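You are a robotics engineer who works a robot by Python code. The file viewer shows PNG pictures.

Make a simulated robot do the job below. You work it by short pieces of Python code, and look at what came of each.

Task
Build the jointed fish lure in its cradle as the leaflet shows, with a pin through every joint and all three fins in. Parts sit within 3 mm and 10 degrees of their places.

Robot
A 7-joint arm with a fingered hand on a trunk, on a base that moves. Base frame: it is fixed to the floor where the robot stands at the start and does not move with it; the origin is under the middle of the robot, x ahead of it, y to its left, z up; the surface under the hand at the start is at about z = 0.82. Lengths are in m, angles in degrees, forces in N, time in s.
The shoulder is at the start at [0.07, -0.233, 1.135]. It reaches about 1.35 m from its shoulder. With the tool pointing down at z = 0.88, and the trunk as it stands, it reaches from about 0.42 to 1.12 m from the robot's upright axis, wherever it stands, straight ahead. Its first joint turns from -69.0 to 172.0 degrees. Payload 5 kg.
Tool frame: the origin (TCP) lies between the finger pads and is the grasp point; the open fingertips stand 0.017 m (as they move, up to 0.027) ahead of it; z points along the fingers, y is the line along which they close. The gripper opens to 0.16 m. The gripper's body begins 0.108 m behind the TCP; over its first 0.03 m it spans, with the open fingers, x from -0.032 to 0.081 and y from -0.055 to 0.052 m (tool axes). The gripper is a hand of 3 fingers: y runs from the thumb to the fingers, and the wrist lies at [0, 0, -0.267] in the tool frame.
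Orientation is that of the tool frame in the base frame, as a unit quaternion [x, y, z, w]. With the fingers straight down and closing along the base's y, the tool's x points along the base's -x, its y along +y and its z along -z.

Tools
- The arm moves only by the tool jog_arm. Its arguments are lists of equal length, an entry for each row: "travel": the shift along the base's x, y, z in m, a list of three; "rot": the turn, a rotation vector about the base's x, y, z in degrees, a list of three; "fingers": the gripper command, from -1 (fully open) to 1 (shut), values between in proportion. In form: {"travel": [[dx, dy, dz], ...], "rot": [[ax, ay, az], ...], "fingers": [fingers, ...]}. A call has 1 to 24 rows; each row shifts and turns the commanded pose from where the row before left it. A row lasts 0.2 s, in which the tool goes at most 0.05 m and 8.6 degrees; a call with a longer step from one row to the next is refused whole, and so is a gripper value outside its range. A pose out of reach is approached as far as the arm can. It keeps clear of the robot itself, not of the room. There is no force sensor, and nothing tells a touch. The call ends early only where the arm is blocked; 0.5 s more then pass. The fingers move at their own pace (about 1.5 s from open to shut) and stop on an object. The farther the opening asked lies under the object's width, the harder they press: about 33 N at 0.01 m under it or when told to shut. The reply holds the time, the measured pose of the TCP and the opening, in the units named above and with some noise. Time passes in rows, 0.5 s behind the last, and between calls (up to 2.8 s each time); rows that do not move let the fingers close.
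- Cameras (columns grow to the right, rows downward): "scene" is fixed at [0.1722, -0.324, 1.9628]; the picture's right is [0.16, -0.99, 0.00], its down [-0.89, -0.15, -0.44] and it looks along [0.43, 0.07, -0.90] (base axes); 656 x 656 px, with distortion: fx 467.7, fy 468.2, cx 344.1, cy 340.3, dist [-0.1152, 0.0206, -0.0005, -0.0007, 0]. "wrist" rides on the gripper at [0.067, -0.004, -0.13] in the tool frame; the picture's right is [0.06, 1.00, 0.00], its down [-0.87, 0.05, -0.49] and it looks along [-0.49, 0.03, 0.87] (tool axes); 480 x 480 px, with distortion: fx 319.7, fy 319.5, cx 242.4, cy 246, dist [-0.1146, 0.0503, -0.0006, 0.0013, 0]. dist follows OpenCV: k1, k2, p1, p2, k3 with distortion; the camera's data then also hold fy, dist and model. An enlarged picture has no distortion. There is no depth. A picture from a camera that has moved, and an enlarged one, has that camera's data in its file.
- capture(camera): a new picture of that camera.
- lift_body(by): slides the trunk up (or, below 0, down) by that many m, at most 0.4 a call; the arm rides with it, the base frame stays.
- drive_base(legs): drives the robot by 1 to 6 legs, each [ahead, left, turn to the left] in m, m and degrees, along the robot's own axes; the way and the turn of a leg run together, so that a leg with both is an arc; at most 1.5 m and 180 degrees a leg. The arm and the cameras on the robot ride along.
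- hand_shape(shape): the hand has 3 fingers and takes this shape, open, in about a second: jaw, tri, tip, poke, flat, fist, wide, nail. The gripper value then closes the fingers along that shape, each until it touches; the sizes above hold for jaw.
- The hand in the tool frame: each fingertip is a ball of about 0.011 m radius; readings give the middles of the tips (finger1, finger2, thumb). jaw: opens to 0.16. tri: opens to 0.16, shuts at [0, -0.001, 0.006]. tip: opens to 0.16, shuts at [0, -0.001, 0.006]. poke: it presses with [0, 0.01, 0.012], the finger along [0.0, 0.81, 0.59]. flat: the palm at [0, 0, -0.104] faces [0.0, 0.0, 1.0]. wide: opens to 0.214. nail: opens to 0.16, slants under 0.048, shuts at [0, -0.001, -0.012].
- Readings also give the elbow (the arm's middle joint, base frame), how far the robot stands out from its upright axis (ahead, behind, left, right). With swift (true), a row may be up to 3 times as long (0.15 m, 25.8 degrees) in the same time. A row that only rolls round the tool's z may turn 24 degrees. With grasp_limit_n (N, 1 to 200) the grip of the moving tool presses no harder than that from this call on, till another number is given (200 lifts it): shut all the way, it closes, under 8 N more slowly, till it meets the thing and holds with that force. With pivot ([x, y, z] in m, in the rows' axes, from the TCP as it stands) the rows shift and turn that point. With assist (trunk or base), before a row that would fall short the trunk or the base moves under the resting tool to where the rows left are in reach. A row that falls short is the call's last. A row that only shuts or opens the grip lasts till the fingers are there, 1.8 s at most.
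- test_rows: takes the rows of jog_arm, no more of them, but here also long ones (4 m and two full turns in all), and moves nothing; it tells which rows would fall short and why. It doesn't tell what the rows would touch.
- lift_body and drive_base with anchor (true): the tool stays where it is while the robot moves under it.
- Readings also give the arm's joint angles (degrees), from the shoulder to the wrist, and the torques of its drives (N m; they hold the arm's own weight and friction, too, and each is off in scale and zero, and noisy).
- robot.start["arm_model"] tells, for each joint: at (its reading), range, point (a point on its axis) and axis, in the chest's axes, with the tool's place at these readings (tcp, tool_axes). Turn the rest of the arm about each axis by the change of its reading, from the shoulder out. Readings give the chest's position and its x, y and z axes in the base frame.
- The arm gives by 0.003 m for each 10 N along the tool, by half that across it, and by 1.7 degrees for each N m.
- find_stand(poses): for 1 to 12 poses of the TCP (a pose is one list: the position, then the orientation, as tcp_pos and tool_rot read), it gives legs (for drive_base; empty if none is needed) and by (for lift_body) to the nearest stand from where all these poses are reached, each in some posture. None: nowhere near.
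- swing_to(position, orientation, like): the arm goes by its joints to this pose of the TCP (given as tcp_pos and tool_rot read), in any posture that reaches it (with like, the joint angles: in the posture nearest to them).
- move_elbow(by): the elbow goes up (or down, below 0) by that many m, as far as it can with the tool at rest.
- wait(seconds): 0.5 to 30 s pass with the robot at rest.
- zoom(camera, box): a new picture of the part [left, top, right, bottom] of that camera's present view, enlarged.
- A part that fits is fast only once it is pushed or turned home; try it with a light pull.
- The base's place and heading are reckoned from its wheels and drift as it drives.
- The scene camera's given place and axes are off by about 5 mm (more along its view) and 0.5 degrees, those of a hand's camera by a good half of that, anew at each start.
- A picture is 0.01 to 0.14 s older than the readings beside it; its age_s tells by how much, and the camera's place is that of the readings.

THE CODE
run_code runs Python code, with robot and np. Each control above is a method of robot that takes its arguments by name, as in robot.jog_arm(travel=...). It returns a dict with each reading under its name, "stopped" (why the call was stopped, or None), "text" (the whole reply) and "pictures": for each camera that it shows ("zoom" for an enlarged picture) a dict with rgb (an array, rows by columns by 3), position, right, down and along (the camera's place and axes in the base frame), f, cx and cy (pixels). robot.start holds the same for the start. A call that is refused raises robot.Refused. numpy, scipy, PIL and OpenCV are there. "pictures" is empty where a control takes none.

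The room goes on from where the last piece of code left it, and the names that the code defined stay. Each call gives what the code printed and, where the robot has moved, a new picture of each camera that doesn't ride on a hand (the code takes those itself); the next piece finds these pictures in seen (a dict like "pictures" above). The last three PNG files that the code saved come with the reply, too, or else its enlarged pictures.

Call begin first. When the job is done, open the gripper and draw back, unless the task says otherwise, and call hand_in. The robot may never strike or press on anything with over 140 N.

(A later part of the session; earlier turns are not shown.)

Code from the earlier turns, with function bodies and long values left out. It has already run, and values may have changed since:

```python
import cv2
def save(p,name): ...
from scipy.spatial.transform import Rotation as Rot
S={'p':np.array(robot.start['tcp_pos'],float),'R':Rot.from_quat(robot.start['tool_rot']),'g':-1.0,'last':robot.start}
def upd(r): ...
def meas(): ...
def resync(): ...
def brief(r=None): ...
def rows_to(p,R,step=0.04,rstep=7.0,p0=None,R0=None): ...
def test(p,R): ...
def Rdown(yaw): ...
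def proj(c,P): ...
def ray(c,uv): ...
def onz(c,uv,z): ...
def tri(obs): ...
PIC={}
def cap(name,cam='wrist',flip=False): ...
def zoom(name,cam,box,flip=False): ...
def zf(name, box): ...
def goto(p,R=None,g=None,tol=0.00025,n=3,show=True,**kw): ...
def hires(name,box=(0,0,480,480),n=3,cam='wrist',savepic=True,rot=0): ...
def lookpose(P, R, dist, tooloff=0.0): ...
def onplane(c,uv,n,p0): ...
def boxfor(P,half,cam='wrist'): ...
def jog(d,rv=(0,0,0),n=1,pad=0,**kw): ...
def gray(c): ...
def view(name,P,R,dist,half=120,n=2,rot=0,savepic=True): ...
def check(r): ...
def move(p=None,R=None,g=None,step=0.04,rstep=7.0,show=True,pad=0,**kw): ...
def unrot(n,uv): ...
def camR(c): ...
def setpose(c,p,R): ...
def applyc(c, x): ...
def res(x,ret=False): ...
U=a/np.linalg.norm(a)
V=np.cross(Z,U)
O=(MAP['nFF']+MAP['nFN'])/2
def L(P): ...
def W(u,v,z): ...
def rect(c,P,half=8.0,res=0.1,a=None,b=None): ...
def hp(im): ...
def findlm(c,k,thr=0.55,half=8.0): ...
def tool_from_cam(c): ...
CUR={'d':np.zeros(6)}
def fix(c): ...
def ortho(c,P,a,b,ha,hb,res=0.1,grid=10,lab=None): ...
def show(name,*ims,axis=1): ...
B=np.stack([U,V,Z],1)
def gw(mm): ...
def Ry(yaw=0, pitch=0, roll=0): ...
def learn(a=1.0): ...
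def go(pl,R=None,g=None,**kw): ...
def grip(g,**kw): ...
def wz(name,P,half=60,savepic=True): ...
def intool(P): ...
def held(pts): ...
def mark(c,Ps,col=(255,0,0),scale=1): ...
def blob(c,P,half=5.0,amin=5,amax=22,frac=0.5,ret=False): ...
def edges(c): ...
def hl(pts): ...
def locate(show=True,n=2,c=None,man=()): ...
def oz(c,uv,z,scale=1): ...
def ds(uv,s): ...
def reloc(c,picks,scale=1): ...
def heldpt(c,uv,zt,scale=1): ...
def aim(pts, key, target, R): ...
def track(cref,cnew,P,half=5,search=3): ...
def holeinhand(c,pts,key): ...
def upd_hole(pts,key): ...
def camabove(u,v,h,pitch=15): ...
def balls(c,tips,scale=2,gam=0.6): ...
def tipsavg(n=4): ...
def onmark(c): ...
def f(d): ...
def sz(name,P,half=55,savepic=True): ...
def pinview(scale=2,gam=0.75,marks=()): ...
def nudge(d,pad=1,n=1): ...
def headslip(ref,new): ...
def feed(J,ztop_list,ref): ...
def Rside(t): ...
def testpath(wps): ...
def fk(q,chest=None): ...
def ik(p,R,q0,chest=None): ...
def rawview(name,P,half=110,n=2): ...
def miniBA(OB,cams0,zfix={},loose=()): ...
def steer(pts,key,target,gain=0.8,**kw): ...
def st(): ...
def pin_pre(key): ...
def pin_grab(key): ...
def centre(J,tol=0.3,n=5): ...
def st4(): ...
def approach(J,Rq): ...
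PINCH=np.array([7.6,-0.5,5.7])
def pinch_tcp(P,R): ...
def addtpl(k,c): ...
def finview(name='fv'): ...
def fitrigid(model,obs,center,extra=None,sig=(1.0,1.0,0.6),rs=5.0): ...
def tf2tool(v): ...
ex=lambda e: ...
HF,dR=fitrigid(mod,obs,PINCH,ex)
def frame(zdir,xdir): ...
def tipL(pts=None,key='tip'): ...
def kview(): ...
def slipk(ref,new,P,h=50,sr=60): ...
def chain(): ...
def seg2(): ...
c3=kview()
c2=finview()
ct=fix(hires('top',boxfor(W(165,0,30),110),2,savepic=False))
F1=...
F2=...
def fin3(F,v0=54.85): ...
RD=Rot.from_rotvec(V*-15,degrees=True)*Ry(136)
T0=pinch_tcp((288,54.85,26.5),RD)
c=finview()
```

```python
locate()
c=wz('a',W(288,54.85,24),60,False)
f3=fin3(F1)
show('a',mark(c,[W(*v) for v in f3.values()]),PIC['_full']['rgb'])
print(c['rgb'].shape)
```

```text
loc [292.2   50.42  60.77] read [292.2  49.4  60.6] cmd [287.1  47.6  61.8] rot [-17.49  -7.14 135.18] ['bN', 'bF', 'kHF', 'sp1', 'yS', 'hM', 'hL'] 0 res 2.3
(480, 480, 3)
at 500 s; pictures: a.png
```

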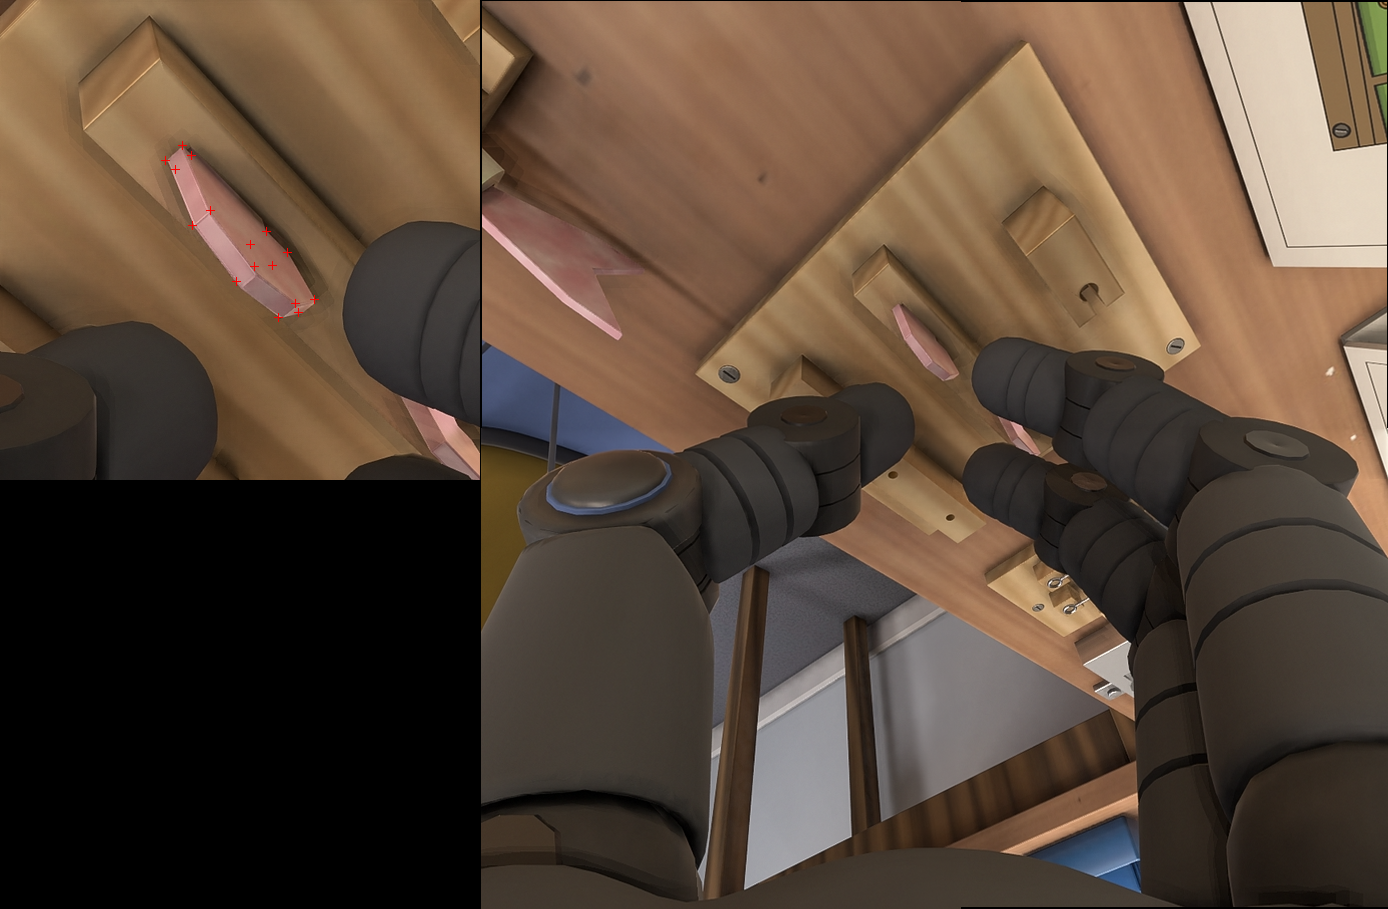

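```python
go(T0+[0,0,16],RD); locate(); learn(0.5)
go(T0+[0,0,6],RD); locate(); learn(0.5)
print('T0',T0)
c=wz('a',W(288,54.85,24),60,False)
show('a',mark(c,[W(*v) for v in f3.values()]),PIC['_full']['rgb'])
```

```text
loc [292.24  49.58  49.09] read [291.2  48.1  48.2] cmd [287.   47.1  50.5] rot [-17.9   -7.59 135.1 ] ['bN', 'bF', 'kHF', 'sp1', 'yS', 'hM', 'hL'] 0 res 2.8
loc [291.22  49.79  39.95] read [289.5  48.4  40.5] cmd [287.   47.3  40.7] rot [-17.9   -7.37 134.77] ['bN', 'bF', 'kHF', 'sp1', 'yS', 'hM', 'hL'] 0 res 3.3
T0 [292.1409  49.9303  33.5106]
at 501 s; pictures: scene, a.png
```

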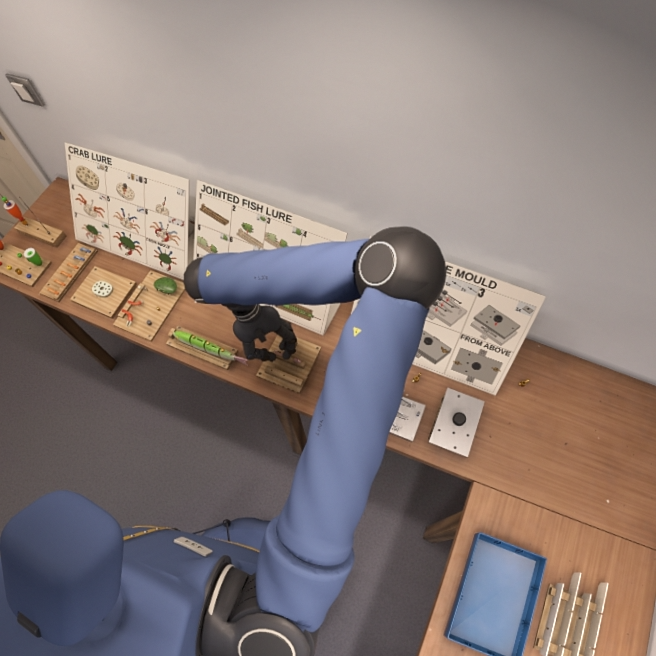

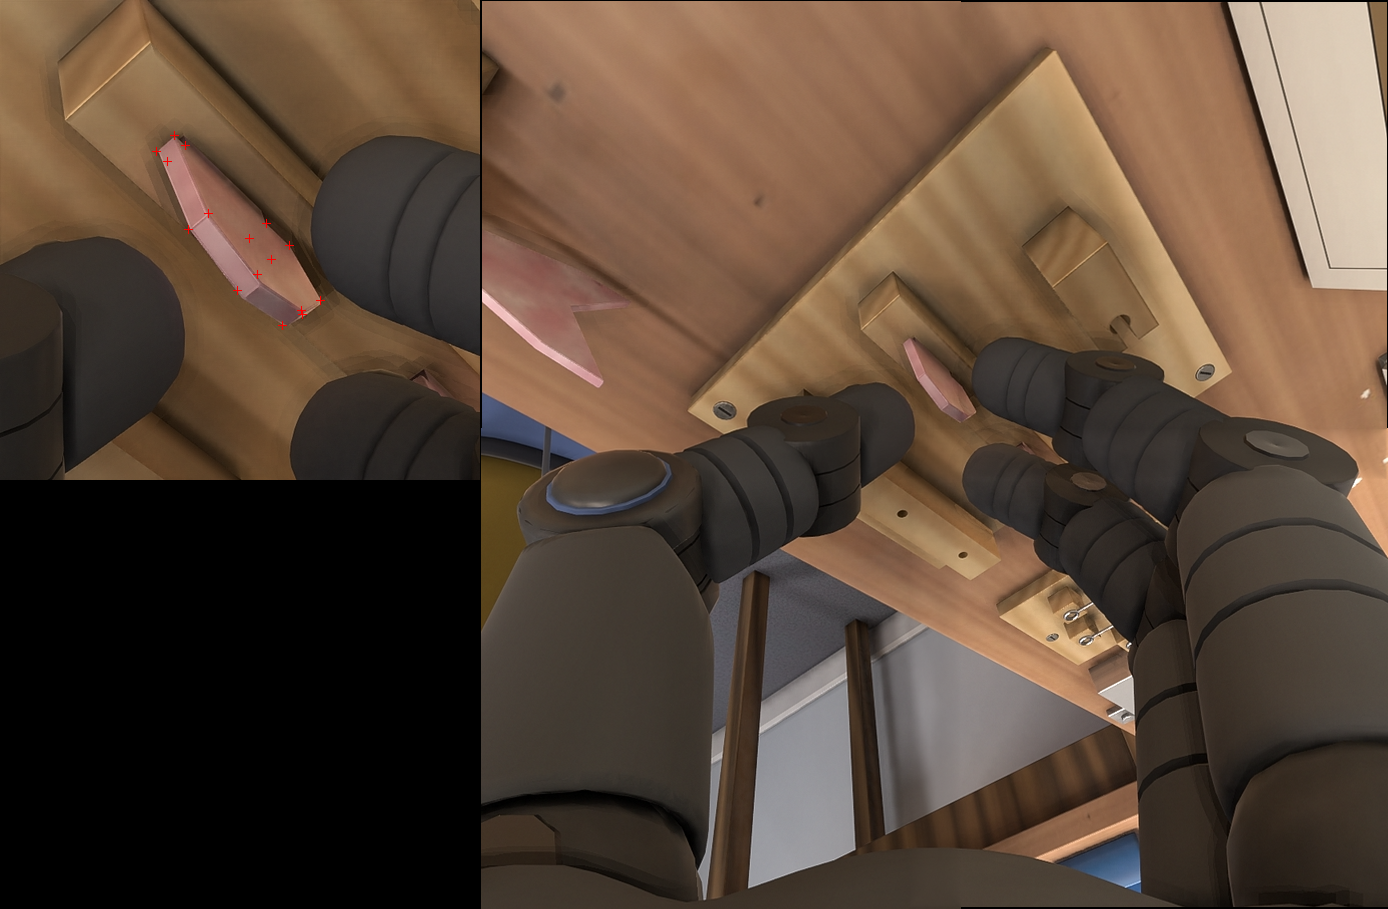

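```python
c=PIC['a']
def onv(c,uv,v,scale=1): return L(onplane(c,ds(uv,scale),V,O+V*v/1e3)).round(2)
print(onv(c,(245,296),53.35),onv(c,(261,283),56.35))
go(T0,RD); locate(); learn(0.5)
c=finview('fv0')
FB={k:intool(W(*v)) for k,v in f3.items()}
print(intool(W(288,54.85,26.5)).round(2))
show('a',mark(c,[W(*v) for v in f3.values()],scale=2))
```

```text
[288.17  53.35  33.21] [287.04  56.35  34.87]
loc [292.38  50.18  33.22] read [291.6  49.5  33. ] cmd [287.4  47.4  34.5] rot [-17.91  -7.3  135.13] ['bN', 'bF', 'kHF', 'sp1', 'yS', 'hM', 'hL'] 0 res 3.5
[ 7.55 -0.79  5.35]
at 502 s; pictures: scene, a.png
```

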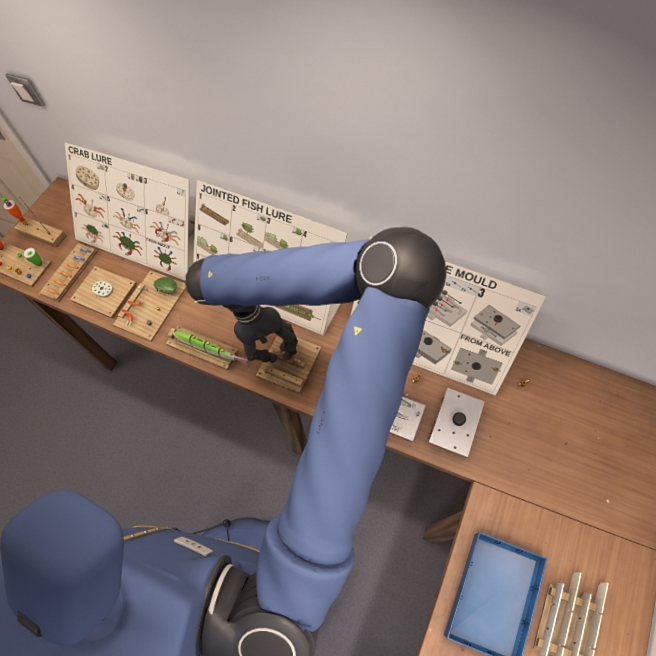

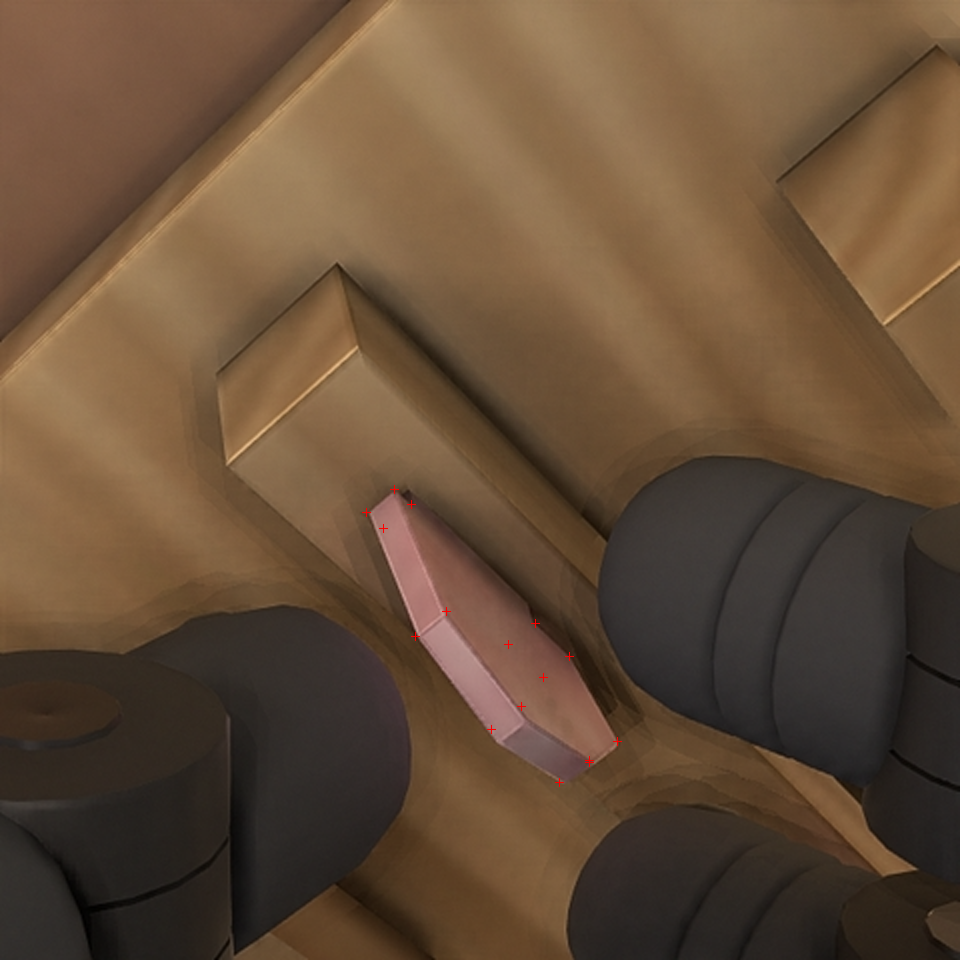

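```python
F1['C']=(287.6,34.0); f3=fin3(F1)
FB={k:intool(W(*v)) for k,v in f3.items()}
c=PIC['fv0']
pk=dict(An=(369,514),Af=(396,492),Bn=(419,636),Bf=(445,614),Cn=(500,743),Cf=(526,721),Dn=(565,782),Df=(590,762),Ef=(617,745),Ff=(570,657))
FB0,_=fitrigid(FB,[(c,k,ds(uv,2),1.0) for k,uv in pk.items()],np.array(PINCH),sig=(1,1,0.3),rs=0.5)
hl(FB0)
r=grip(1.0,grasp_limit_n=5)
locate()
c=finview('fv1')
show('a',mark(c,list(held(FB0).values()),scale=2))
```

```text
x [-0.2   0.1   0.05 -0.18 -0.03 -0.02] res [-0.5  0.3 -0.  -0.6 -1.2  0.9  0.8 -0.3  0.1 -0.1  2.4 -0.8 -2.5  1.1 -0.2 -0.1  0.7 -1.   0.4  0.5]
{'An': array([276.25,  53.3 ,  14.17]), 'Af': array([276.25,  56.3 ,  14.18]), 'Bn': array([279.21,  53.27,  28.78]), 'Bf': array([279.21,  56.27,  28.78]), 'Cn': array([287.8 ,  53.27,  34.  ]), 'Cf': array([287.8 ,  56.27,  34.01]), 'Dn': array([295.8 ,  53.28,  32.02]), 'Df': array([295.8 ,  56.28,  32.03]), 'En': array([302.83,  53.3 ,  23.04]), 'Ef': array([302.83,  56.3 ,  23.04]), 'Fn': array([299.05,  53.32,  14.23]), 'Ff': array([299.05,  56.32,  14.23]), 'tfn': array([278.25,  53.3 ,  14.18]), 'tff': array([278.25,  56.3 ,  14.18]), 'trn': array([294.25,  53.31,  14.22]), 'trf': array([294.25,  56.31,  14.22])}
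w 0.0 [[15.0, 8.5, 6.3], [-14.7, 5.3, 6.2], [-0.1, -9.4, 4.0]]
loc [292.4   49.98  33.65] read [291.6  49.4  33.4] cmd [287.4  47.4  34.5] rot [-17.87  -7.37 135.14] ['bN', 'bF', 'kHF', 'sp1', 'yS', 'hM', 'hL'] 0 res 2.8
at 504 s; pictures: scene, a.png
```

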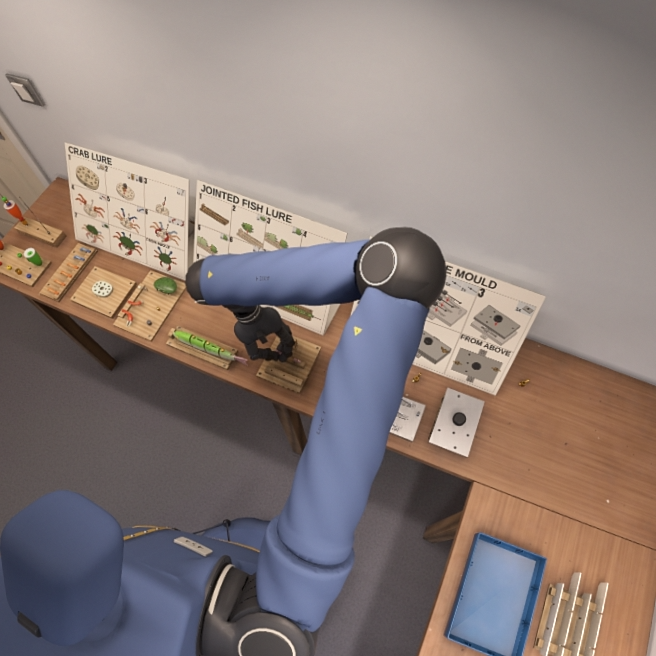

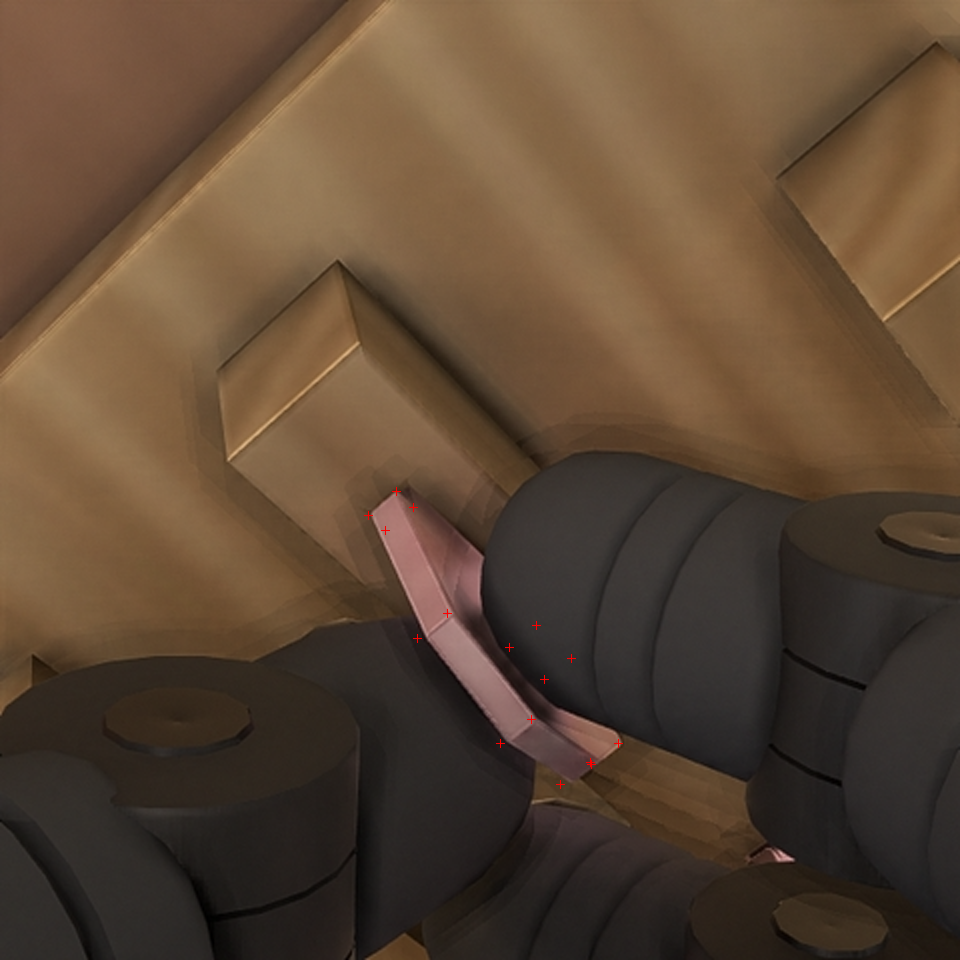

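```python
ref=PIC['fv1']
Pc=FB0['Bf']
nudge([0,0,3],n=2); locate(); c=finview('fv2'); print(slipk(ref,c,Pc,h=30,sr=40))
ims=[mark(c,list(held(FB0).values()))]
nudge([0,0,3],n=2); locate(); c=finview('fv2'); print(slipk(ref,c,Pc,h=30,sr=40))
ims.append(mark(c,list(held(FB0).values())))
show('a',*ims)
```

```text
loc [292.56  50.28  36.86] read [292.3  48.5  36. ] cmd [287.4  47.4  37.5] rot [-17.86  -7.29 135.13] ['bN', 'bF', 'kHF', 'sp1', 'yS', 'hM'] 0 res 2.2
[0.   0.   0.99]
loc [292.78  50.03  40.06] read [292.   48.6  38.9] cmd [287.4  47.4  40.5] rot [-17.88  -7.31 135.14] ['bN', 'bF', 'kHF', 'sp1', 'yS', 'hM'] 0 res 2.1
[0.   0.16 0.98]
at 505 s; pictures: scene, a.png
```

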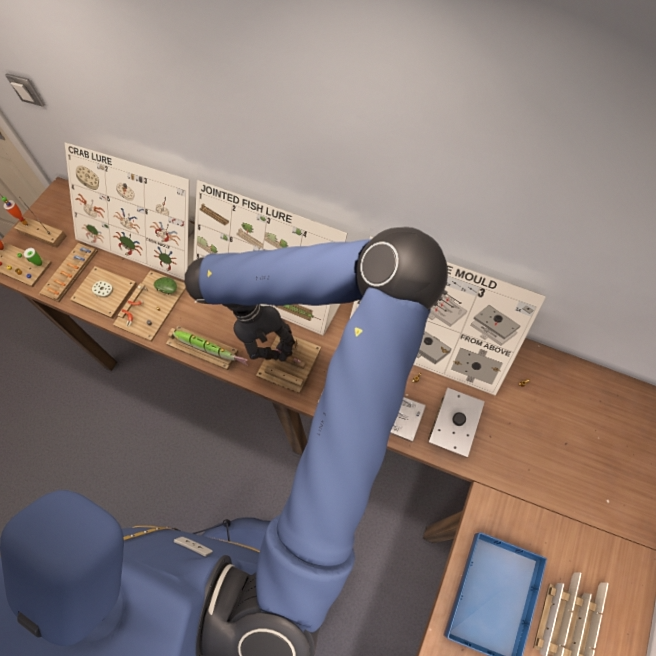

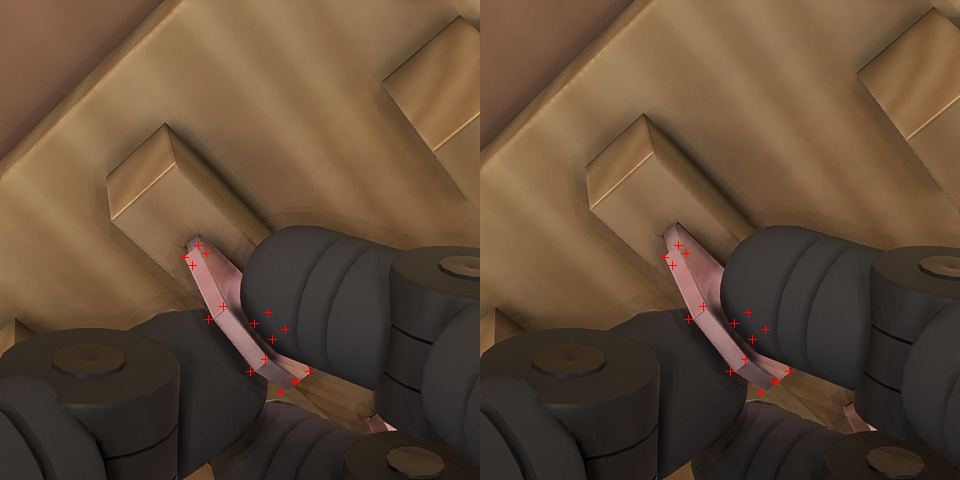

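```python
ims=[];ks=[]
for i in range(4):
    nudge([0,0,2.5],n=2); locate(); c=kview(); ks.append(c); ims.append(mark(c,list(held(FB0).values()))); c=finview('fv2'); print(slipk(ref,c,Pc,h=30,sr=40))
show('a',np.concatenate(ims[:2],1),np.concatenate(ims[2:],1),axis=0)
show('b',mark(c,list(held(FB0).values()),scale=2))
```

```text
loc [292.35  50.13  42.3 ] read [292.1  49.5  41.4] cmd [287.4  47.4  43. ] rot [-17.88  -7.33 135.15] ['bN', 'bF', 'kHF', 'sp1', 'yS', 'hM'] 0 res 2.2
[0.   0.   0.96]
loc [292.59  50.28  44.5 ] read [292.8  48.2  43.6] cmd [287.4  47.4  45.5] rot [-17.87  -7.32 135.15] ['bN', 'bF', 'kHF', 'sp1', 'yS', 'hM'] 0 res 2.1
[0.   0.   0.96]
loc [292.52  50.66  46.68] read [292.7  50.5  45.1] cmd [287.4  47.4  48. ] rot [-17.87  -7.29 135.14] ['bN', 'bF', 'kHF', 'sp1', 'yS', 'hM'] 0 res 2.3
[0.   0.   0.96]
loc [292.76  50.38  48.85] read [291.8  49.7  48. ] cmd [287.4  47.4  50.5] rot [-17.84  -7.33 135.15] ['bN', 'bF', 'kHF', 'sp1', 'yS', 'hM'] 0 res 2.3
[0.   0.   0.96]
at 508 s; pictures: scene, a.png, b.png
```

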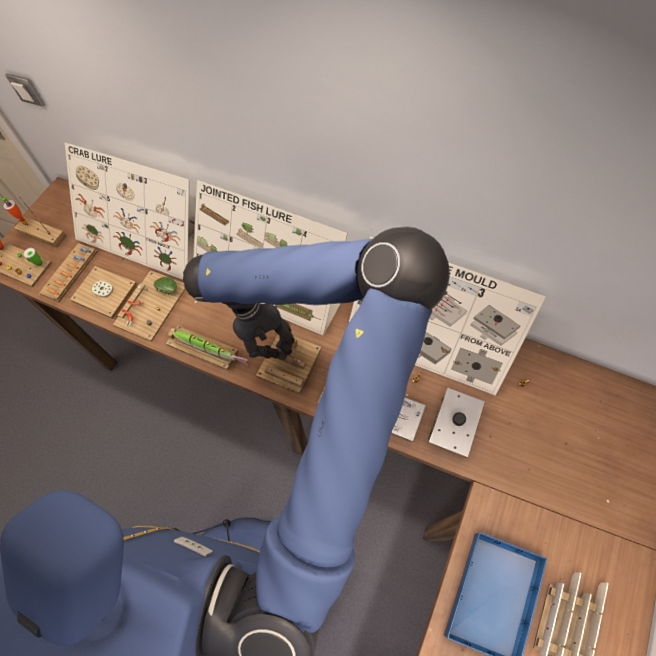

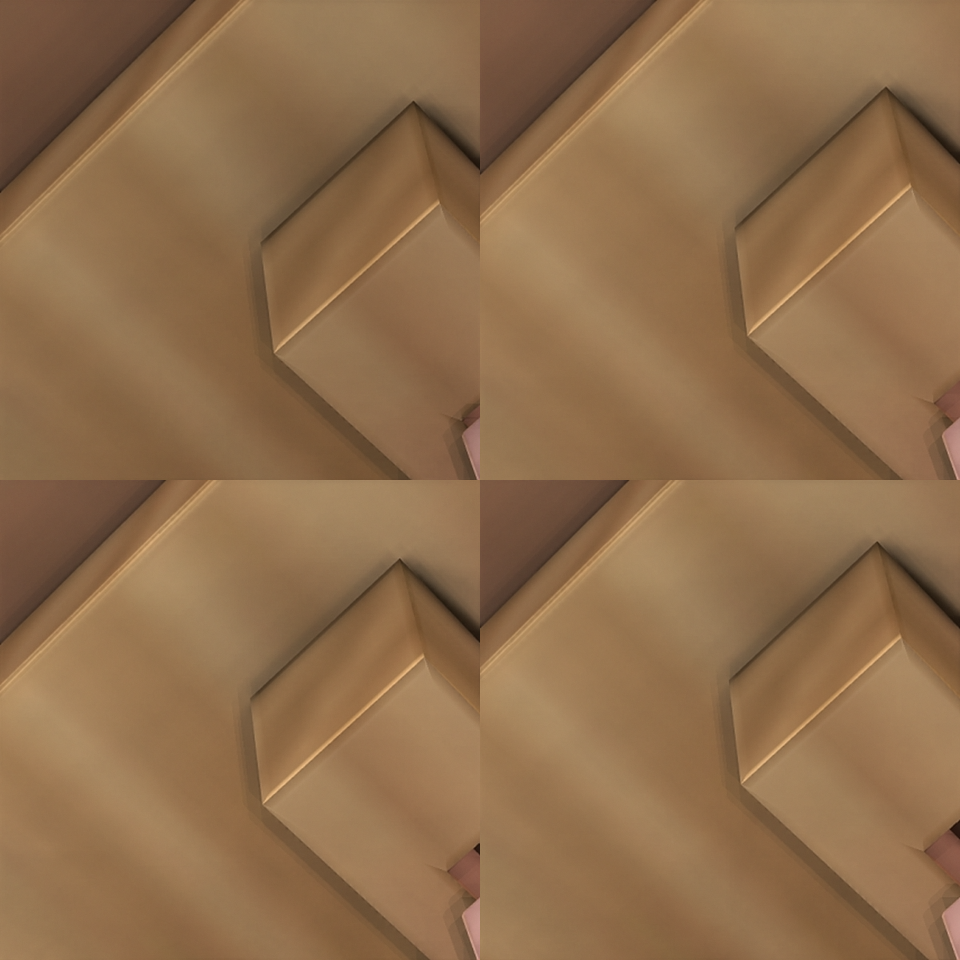

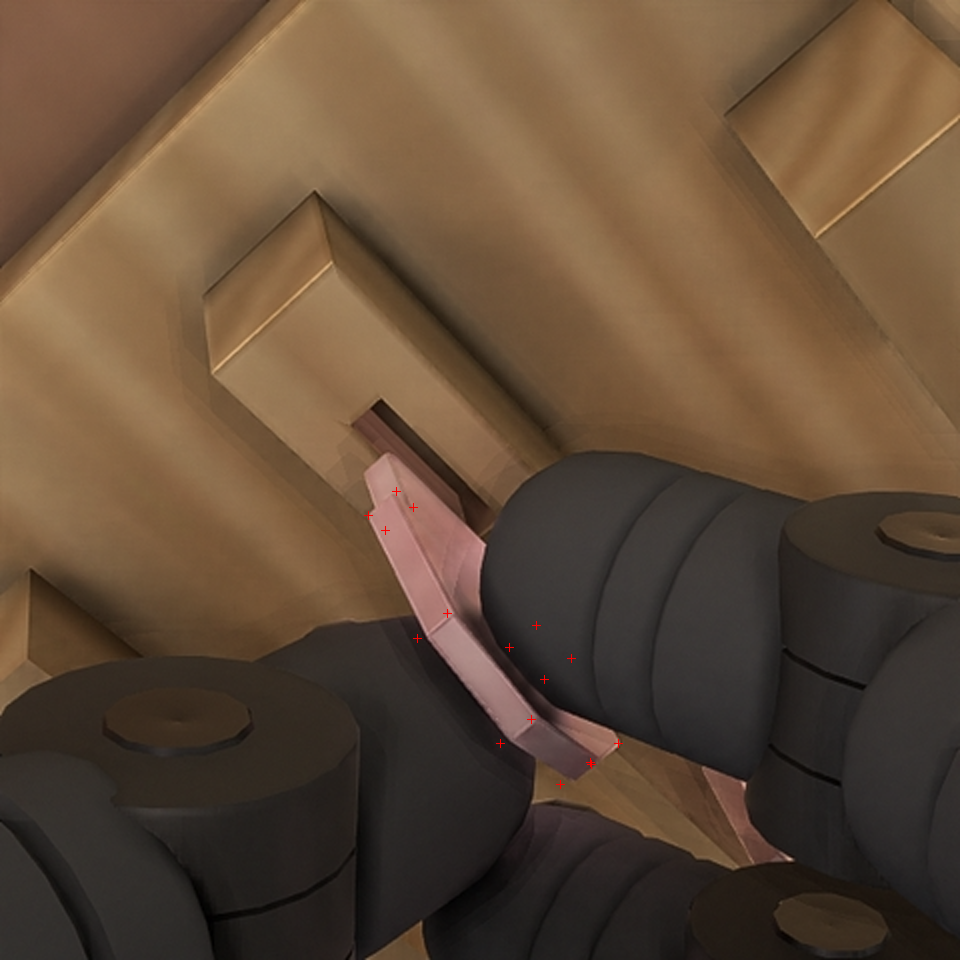

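```python
nudge([0,0,8],n=3); locate()
KBOX=[205,165,275,235]
c=kview(); PIC['k1']=c
show('a',mark(c,[],scale=2))
c2=fix(robot.zoom(camera='wrist',box=[210,160,270,220])['pictures']['zoom'])
c=finview('fv3')
show('b',mark(c,[],scale=2))
cs=sz('s',W(288,54.85,45),40,False)
show('c',mark(cs,list(held(FB0).values())))
```

```text
loc [292.39  51.1   57.47] read [290.6  50.3  56.9] cmd [287.4  47.4  58.5] rot [-17.92  -7.14 135.16] ['bN', 'bF', 'kHF', 'sp1', 'yS'] 0 res 2.5
at 509 s; pictures: scene, a.png, b.png, c.png
```

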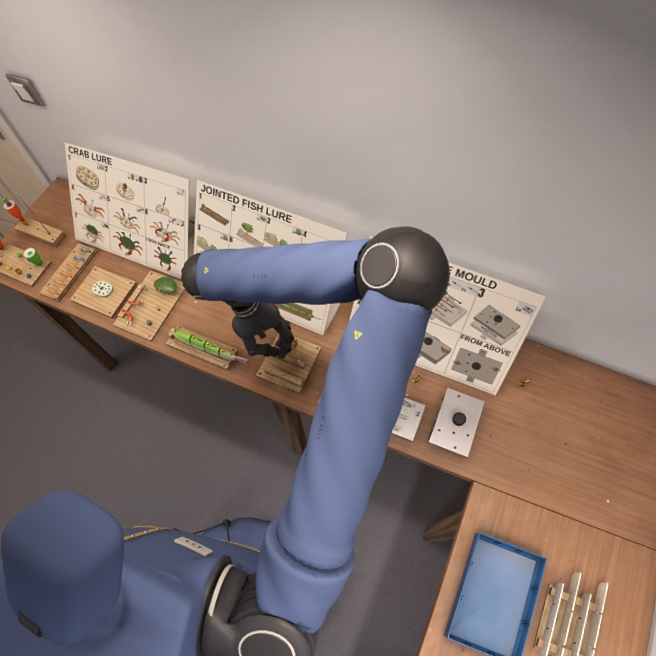

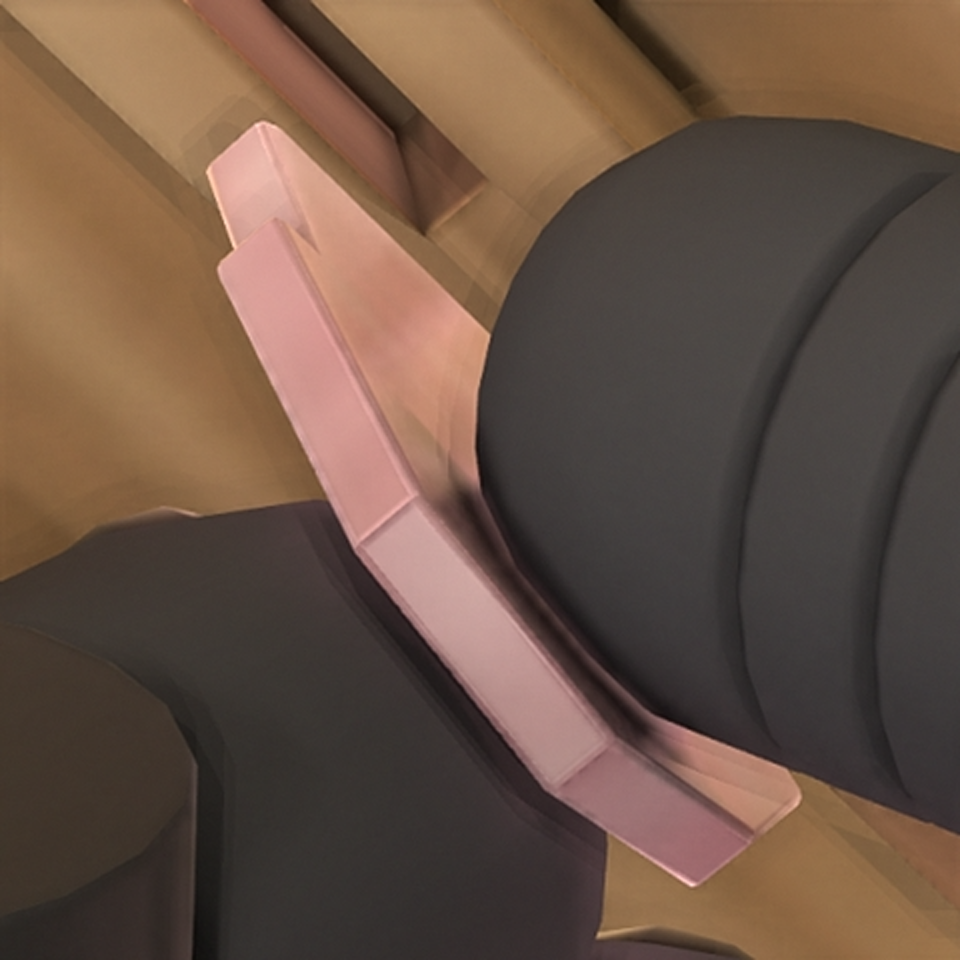

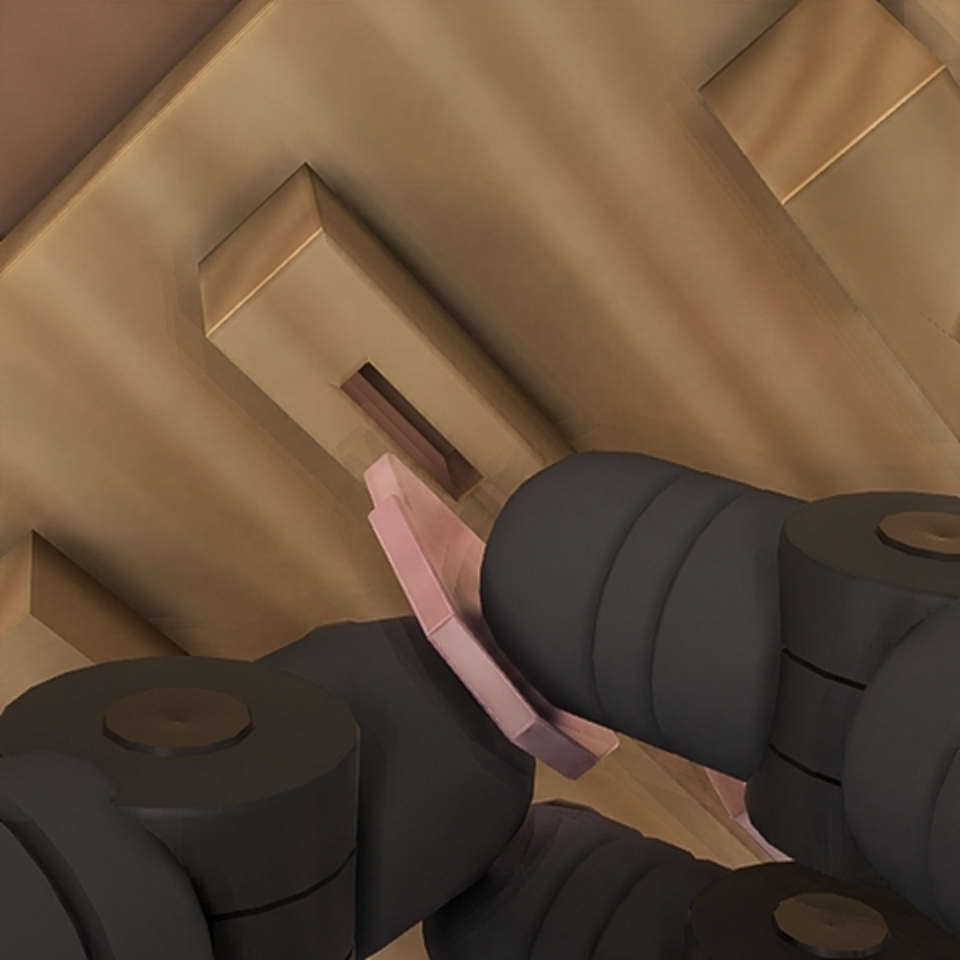

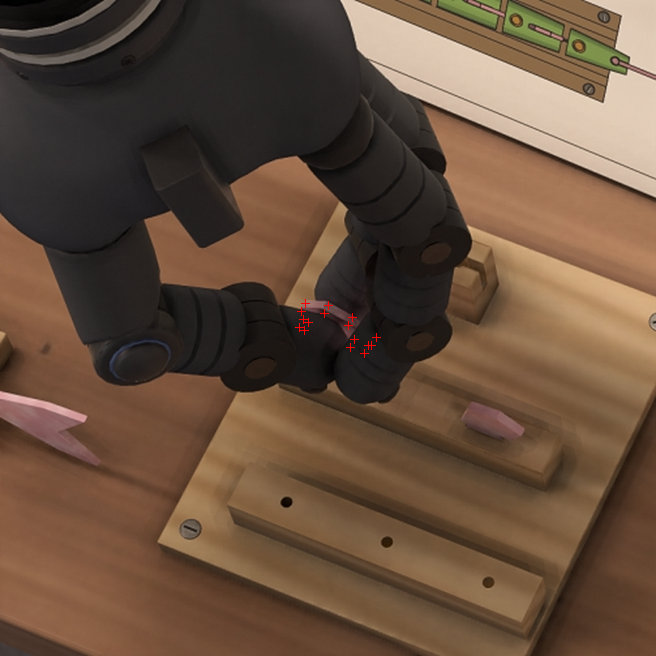

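```python
c=PIC['fv3']
print('holder slot',[oz(c,uv,12.5,2) for uv in [(340,384),(368,361),(484,477),(458,500)]])
def basis(M):
    eu=M['Ff']-M['Af']; eu/=np.linalg.norm(eu); ev=M['Af']-M['An']; ev/=np.linalg.norm(ev); return eu,ev,np.cross(eu,ev)
def tabx(M,L0=9.0,tw=16.0):
    eu,ev,ez=basis(M)
    def ex(x):
        d={}
        for s in 'nf':
            d['bf'+s]=M['tf'+s]-ez*(L0+3*x[0]); d['br'+s]=M['tr'+s]-ez*(L0+3*x[0])
        return d
    return ex
k=PIC['k1']
pk=dict(An=(216,270),Af=(277,217),Bn=(358,546),Bf=(418,495),Cn=(553,793),Cf=(613,740),Dn=(693,888),Df=(753,840),Ef=(803,797),tff=(318,250),bfn=(205,170),bff=(266,119))
FB1,Rf=fitrigid(FB0,[(k,kk,ds(uv,2),2.0) for kk,uv in pk.items()],np.array(PINCH),extra=tabx(FB0),sig=(0.7,0.7,0.4),rs=3)
hl(FB1)
eu,ev,ez=basis(FB1); print([ (CUR['R'].apply(e)@B).round(3) for e in (eu,ev,ez)])
show('a',mark(k,list(held(FB1).values()),scale=2))
```

```text
holder slot [array([277.54,  53.48,  12.5 ]), array([277.67,  56.81,  12.5 ]), array([294.11,  56.85,  12.5 ]), array([294.21,  53.48,  12.5 ])]
x [ 0.15  0.48 -0.26  2.95 -1.22 -0.21  0.38] res [-0.2  0.8  0.8 -0.3 -1.8  1.6  0.8 -0.4 -0.4  0.1  2.3 -1.  -2.2  0.3 -0.1 -1.2 -0.1 -0.4  0.1  0.7  0.3  0.3  0.4 -0.5]
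{'An': array([276.12,  54.15,  39.09]), 'Af': array([276.15,  57.15,  38.93]), 'Bn': array([279.4 ,  54.87,  53.61]), 'Bf': array([279.42,  57.87,  53.46]), 'Cn': array([288.09,  55.05,  58.64]), 'Cf': array([288.12,  58.05,  58.49]), 'Dn': array([296.06,  54.87,  56.5 ]), 'Df': array([296.08,  57.87,  56.35]), 'En': array([302.88,  54.35,  47.39]), 'Ef': array([302.91,  57.34,  47.23]), 'Fn': array([298.92,  53.93,  38.67]), 'Ff': array([298.94,  56.93,  38.51]), 'tfn': array([278.12,  54.13,  39.05]), 'tff': array([278.15,  57.13,  38.9 ]), 'trn': array([294.12,  53.98,  38.76]), 'trf': array([294.15,  56.97,  38.6 ]), 'bfn': array([277.93,  53.61,  28.92]), 'brn': array([293.93,  53.46,  28.63]), 'bff': array([277.96,  56.61,  28.77]), 'brf': array([293.95,  56.45,  28.47])}
[array([ 1.   , -0.01 , -0.018]), array([ 0.009,  0.999, -0.051]), array([0.019, 0.051, 0.999])]
at 509 s; pictures: a.png
```

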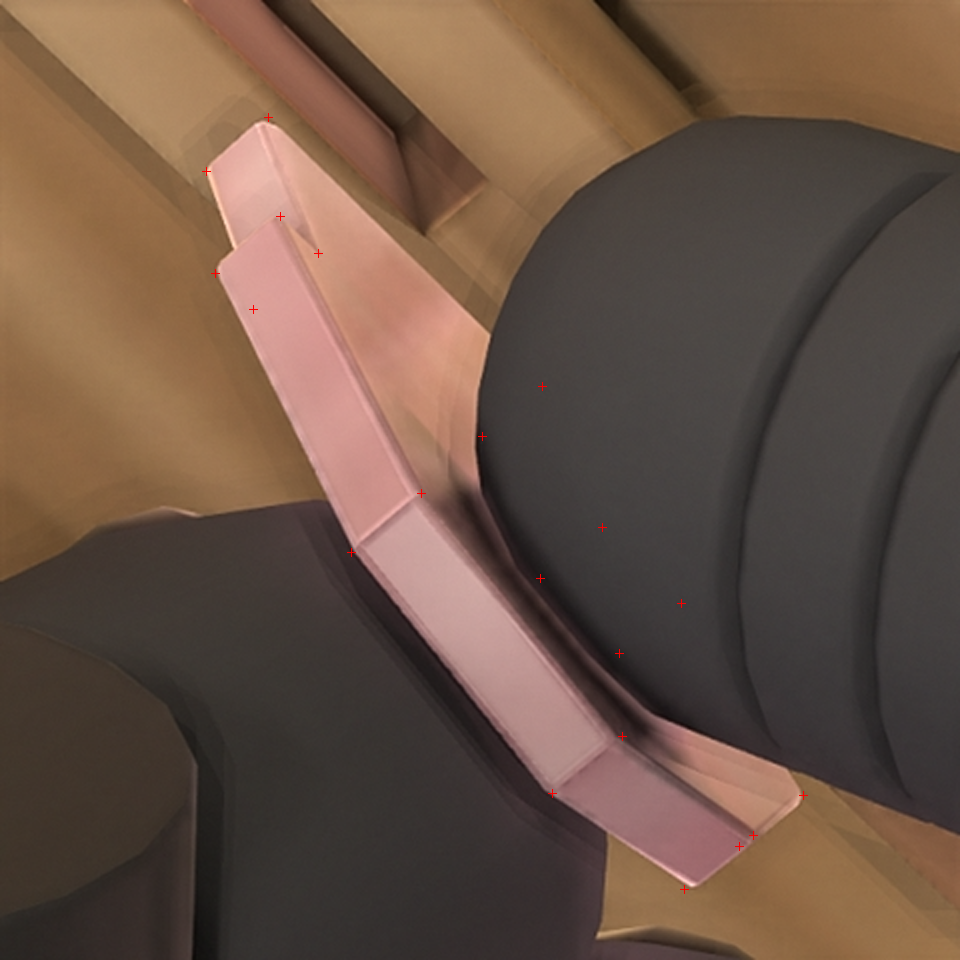

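```python
def addmid(M):
    M=dict(M)
    M['bf']=(M['bfn']+M['bff'])/2; M['br']=(M['brn']+M['brf'])/2; M['tip']=(M['bf']+M['br'])/2; return M
FB1=addmid(FB1)
eu,ev,ez=basis(FB1)
RB=Rot.from_matrix(B)*frame(ez,eu).inv()
RB=Rot.from_rotvec(V*0.5,degrees=True)*RB
print(((RB*RD.inv()).as_rotvec(degrees=True)@B).round(2))
go((292,50,105),RD,step=0.02)
TB=aim(FB1,'tip',(92.1,0,46.2+20),RB); print(TB)
go((TB[0],TB[1],112),RB,step=0.025)
go(TB,RB,step=0.02); locate(); learn(0.7)
hl({k:FB1[k] for k in ['bf','br']})
c=finview('fv4'); print(slipk(PIC['fv3'],c,Pc,h=30,sr=40))
show('a',mark(c,[W(u,v,z) for u,z in [(83.8,46.2),(100.5,44.4)] for v in (-1.75,1.75)],scale=2))
show('b',PIC['_full']['rgb'])
```

```text
[ 2.85 -0.65  0.62]
[98.2993 -5.3514 94.7953]
loc [98.66 -4.56 95.56] read [97.1 -5.9 95.5] cmd [93.5 -8.  95.9] rot [-17.12 -11.17 134.96] ['sHN', 'kHF'] 9 res 0.8
{'bf': array([84.5 ,  0.92, 67.04]), 'br': array([100.5 ,   0.88,  66.91])}
[0.   0.   0.93]
at 513 s; pictures: scene, a.png, b.png
```

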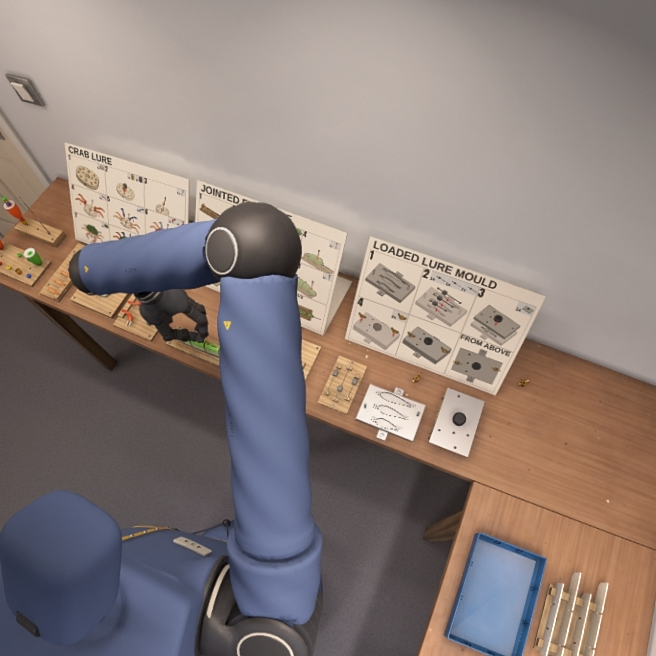

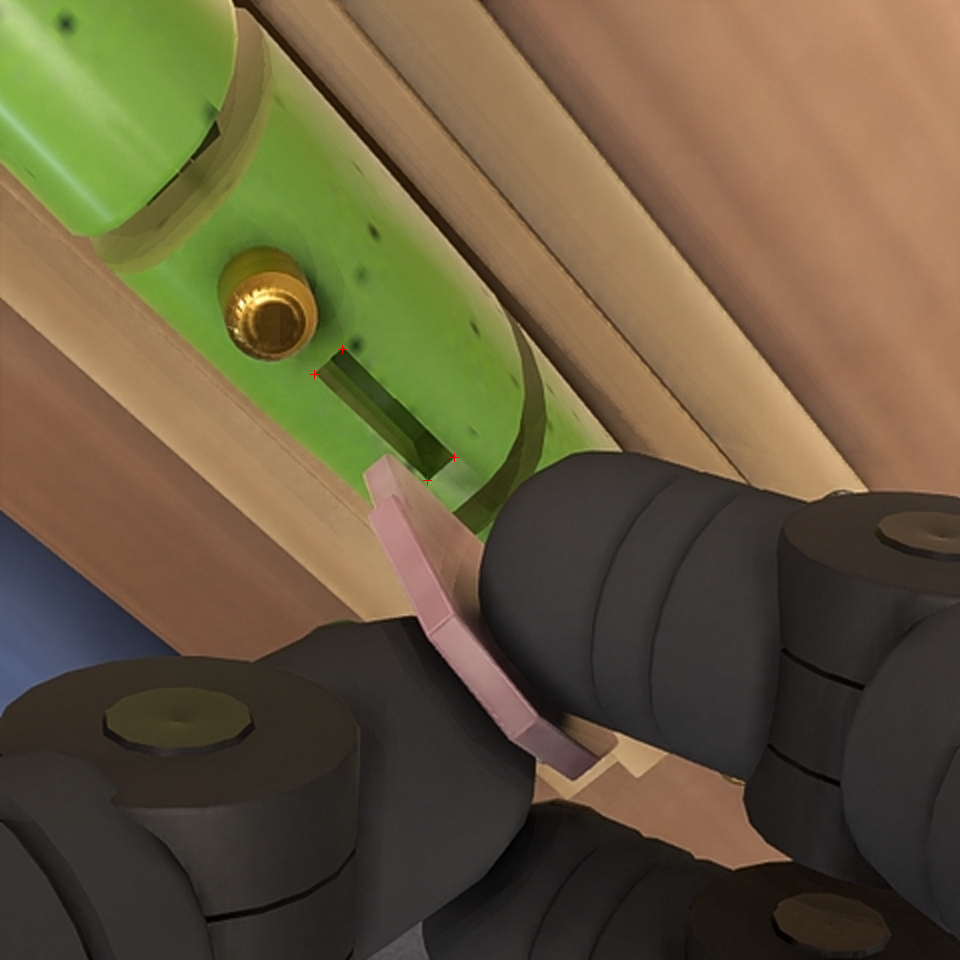

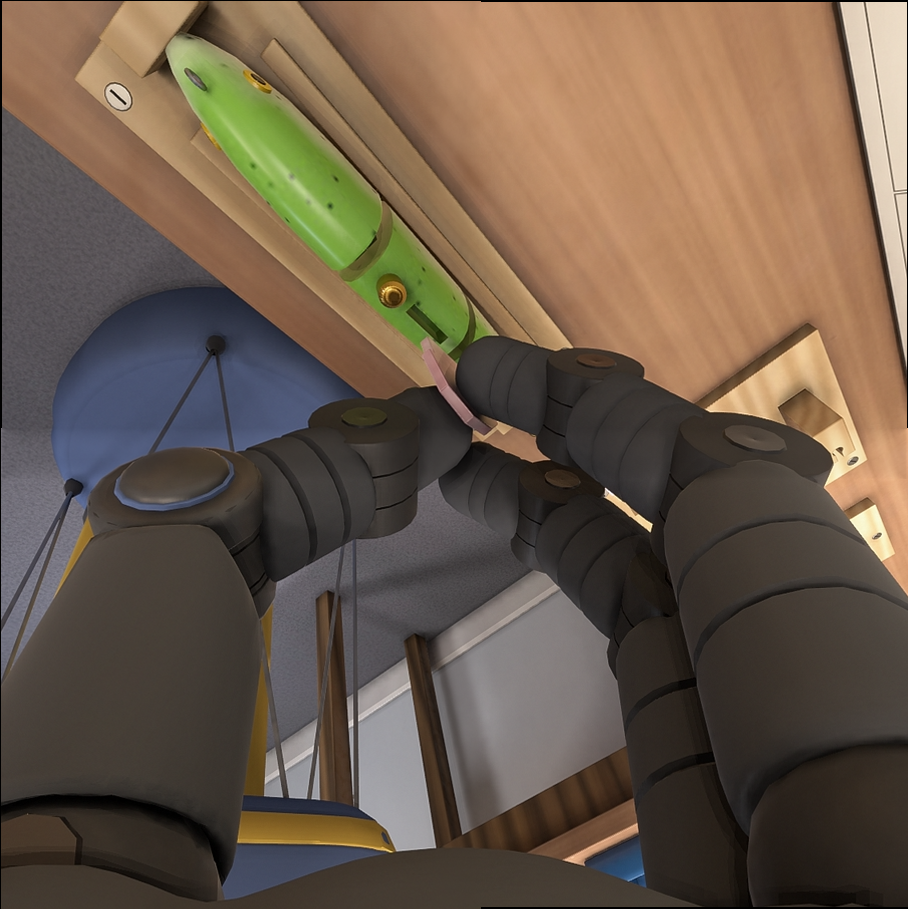

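```python
KBOX=[195,150,265,220]
S2=[(83.8,46.2),(100.5,44.4)]
def slotpts(S_,v0=0): return [W(u,v0+v,z) for u,z in S_ for v in (-1.75,1.75)]
def slotview(M,S_,name='a',v0=0):
    c=kview(); H=held(M)
    im=mark(c,slotpts(S_,v0),scale=2)
    c2=dict(c); 
    pts=[]
    for k in ['bfn','bff','brn','brf']:
        p=L(H[k]); z=np.interp(p[0],[S_[0][0],S_[1][0]],[S_[0][1],S_[1][1]]); pts.append((W(p[0],p[1],z),(0,255,255))); pts.append((H[k],(0,0,255)))
    for P,col in pts:
        uv=(proj(c,P)[0]+0.5)*2-0.5; cv2.drawMarker(im,(int(round(uv[0])),int(round(uv[1]))),col,cv2.MARKER_TILTED_CROSS,9,1)
    show(name,im); hl({k:M[k] for k in ['bf','br']}); return c
sref=kview()
go(TB+[0,0,-8],RB); locate(); learn(0.5)
go(TB+[0,0,-15],RB); locate()
c=slotview(FB1,S2); print(track(sref,c,W(84.5,0,46.1),3,2))
```

```text
loc [98.16 -4.92 86.76] read [97.3 -5.2 85.9] cmd [93.2 -8.6 87.4] rot [-17.14 -11.15 134.95] ['sHN', 'sTN', 'kHF'] 9 res 1.9
loc [98.44 -4.69 79.81] read [98.6 -5.5 79.7] cmd [93.3 -8.8 80.4] rot [-17.29 -11.04 134.9 ] ['sHN', 'kHF'] 8 res 0.7
{'bf': array([84.33,  0.75, 51.26]), 'br': array([100.33,   0.68,  51.15])}
[0.1  0.1  0.76]
at 515 s; pictures: scene, a.png
```

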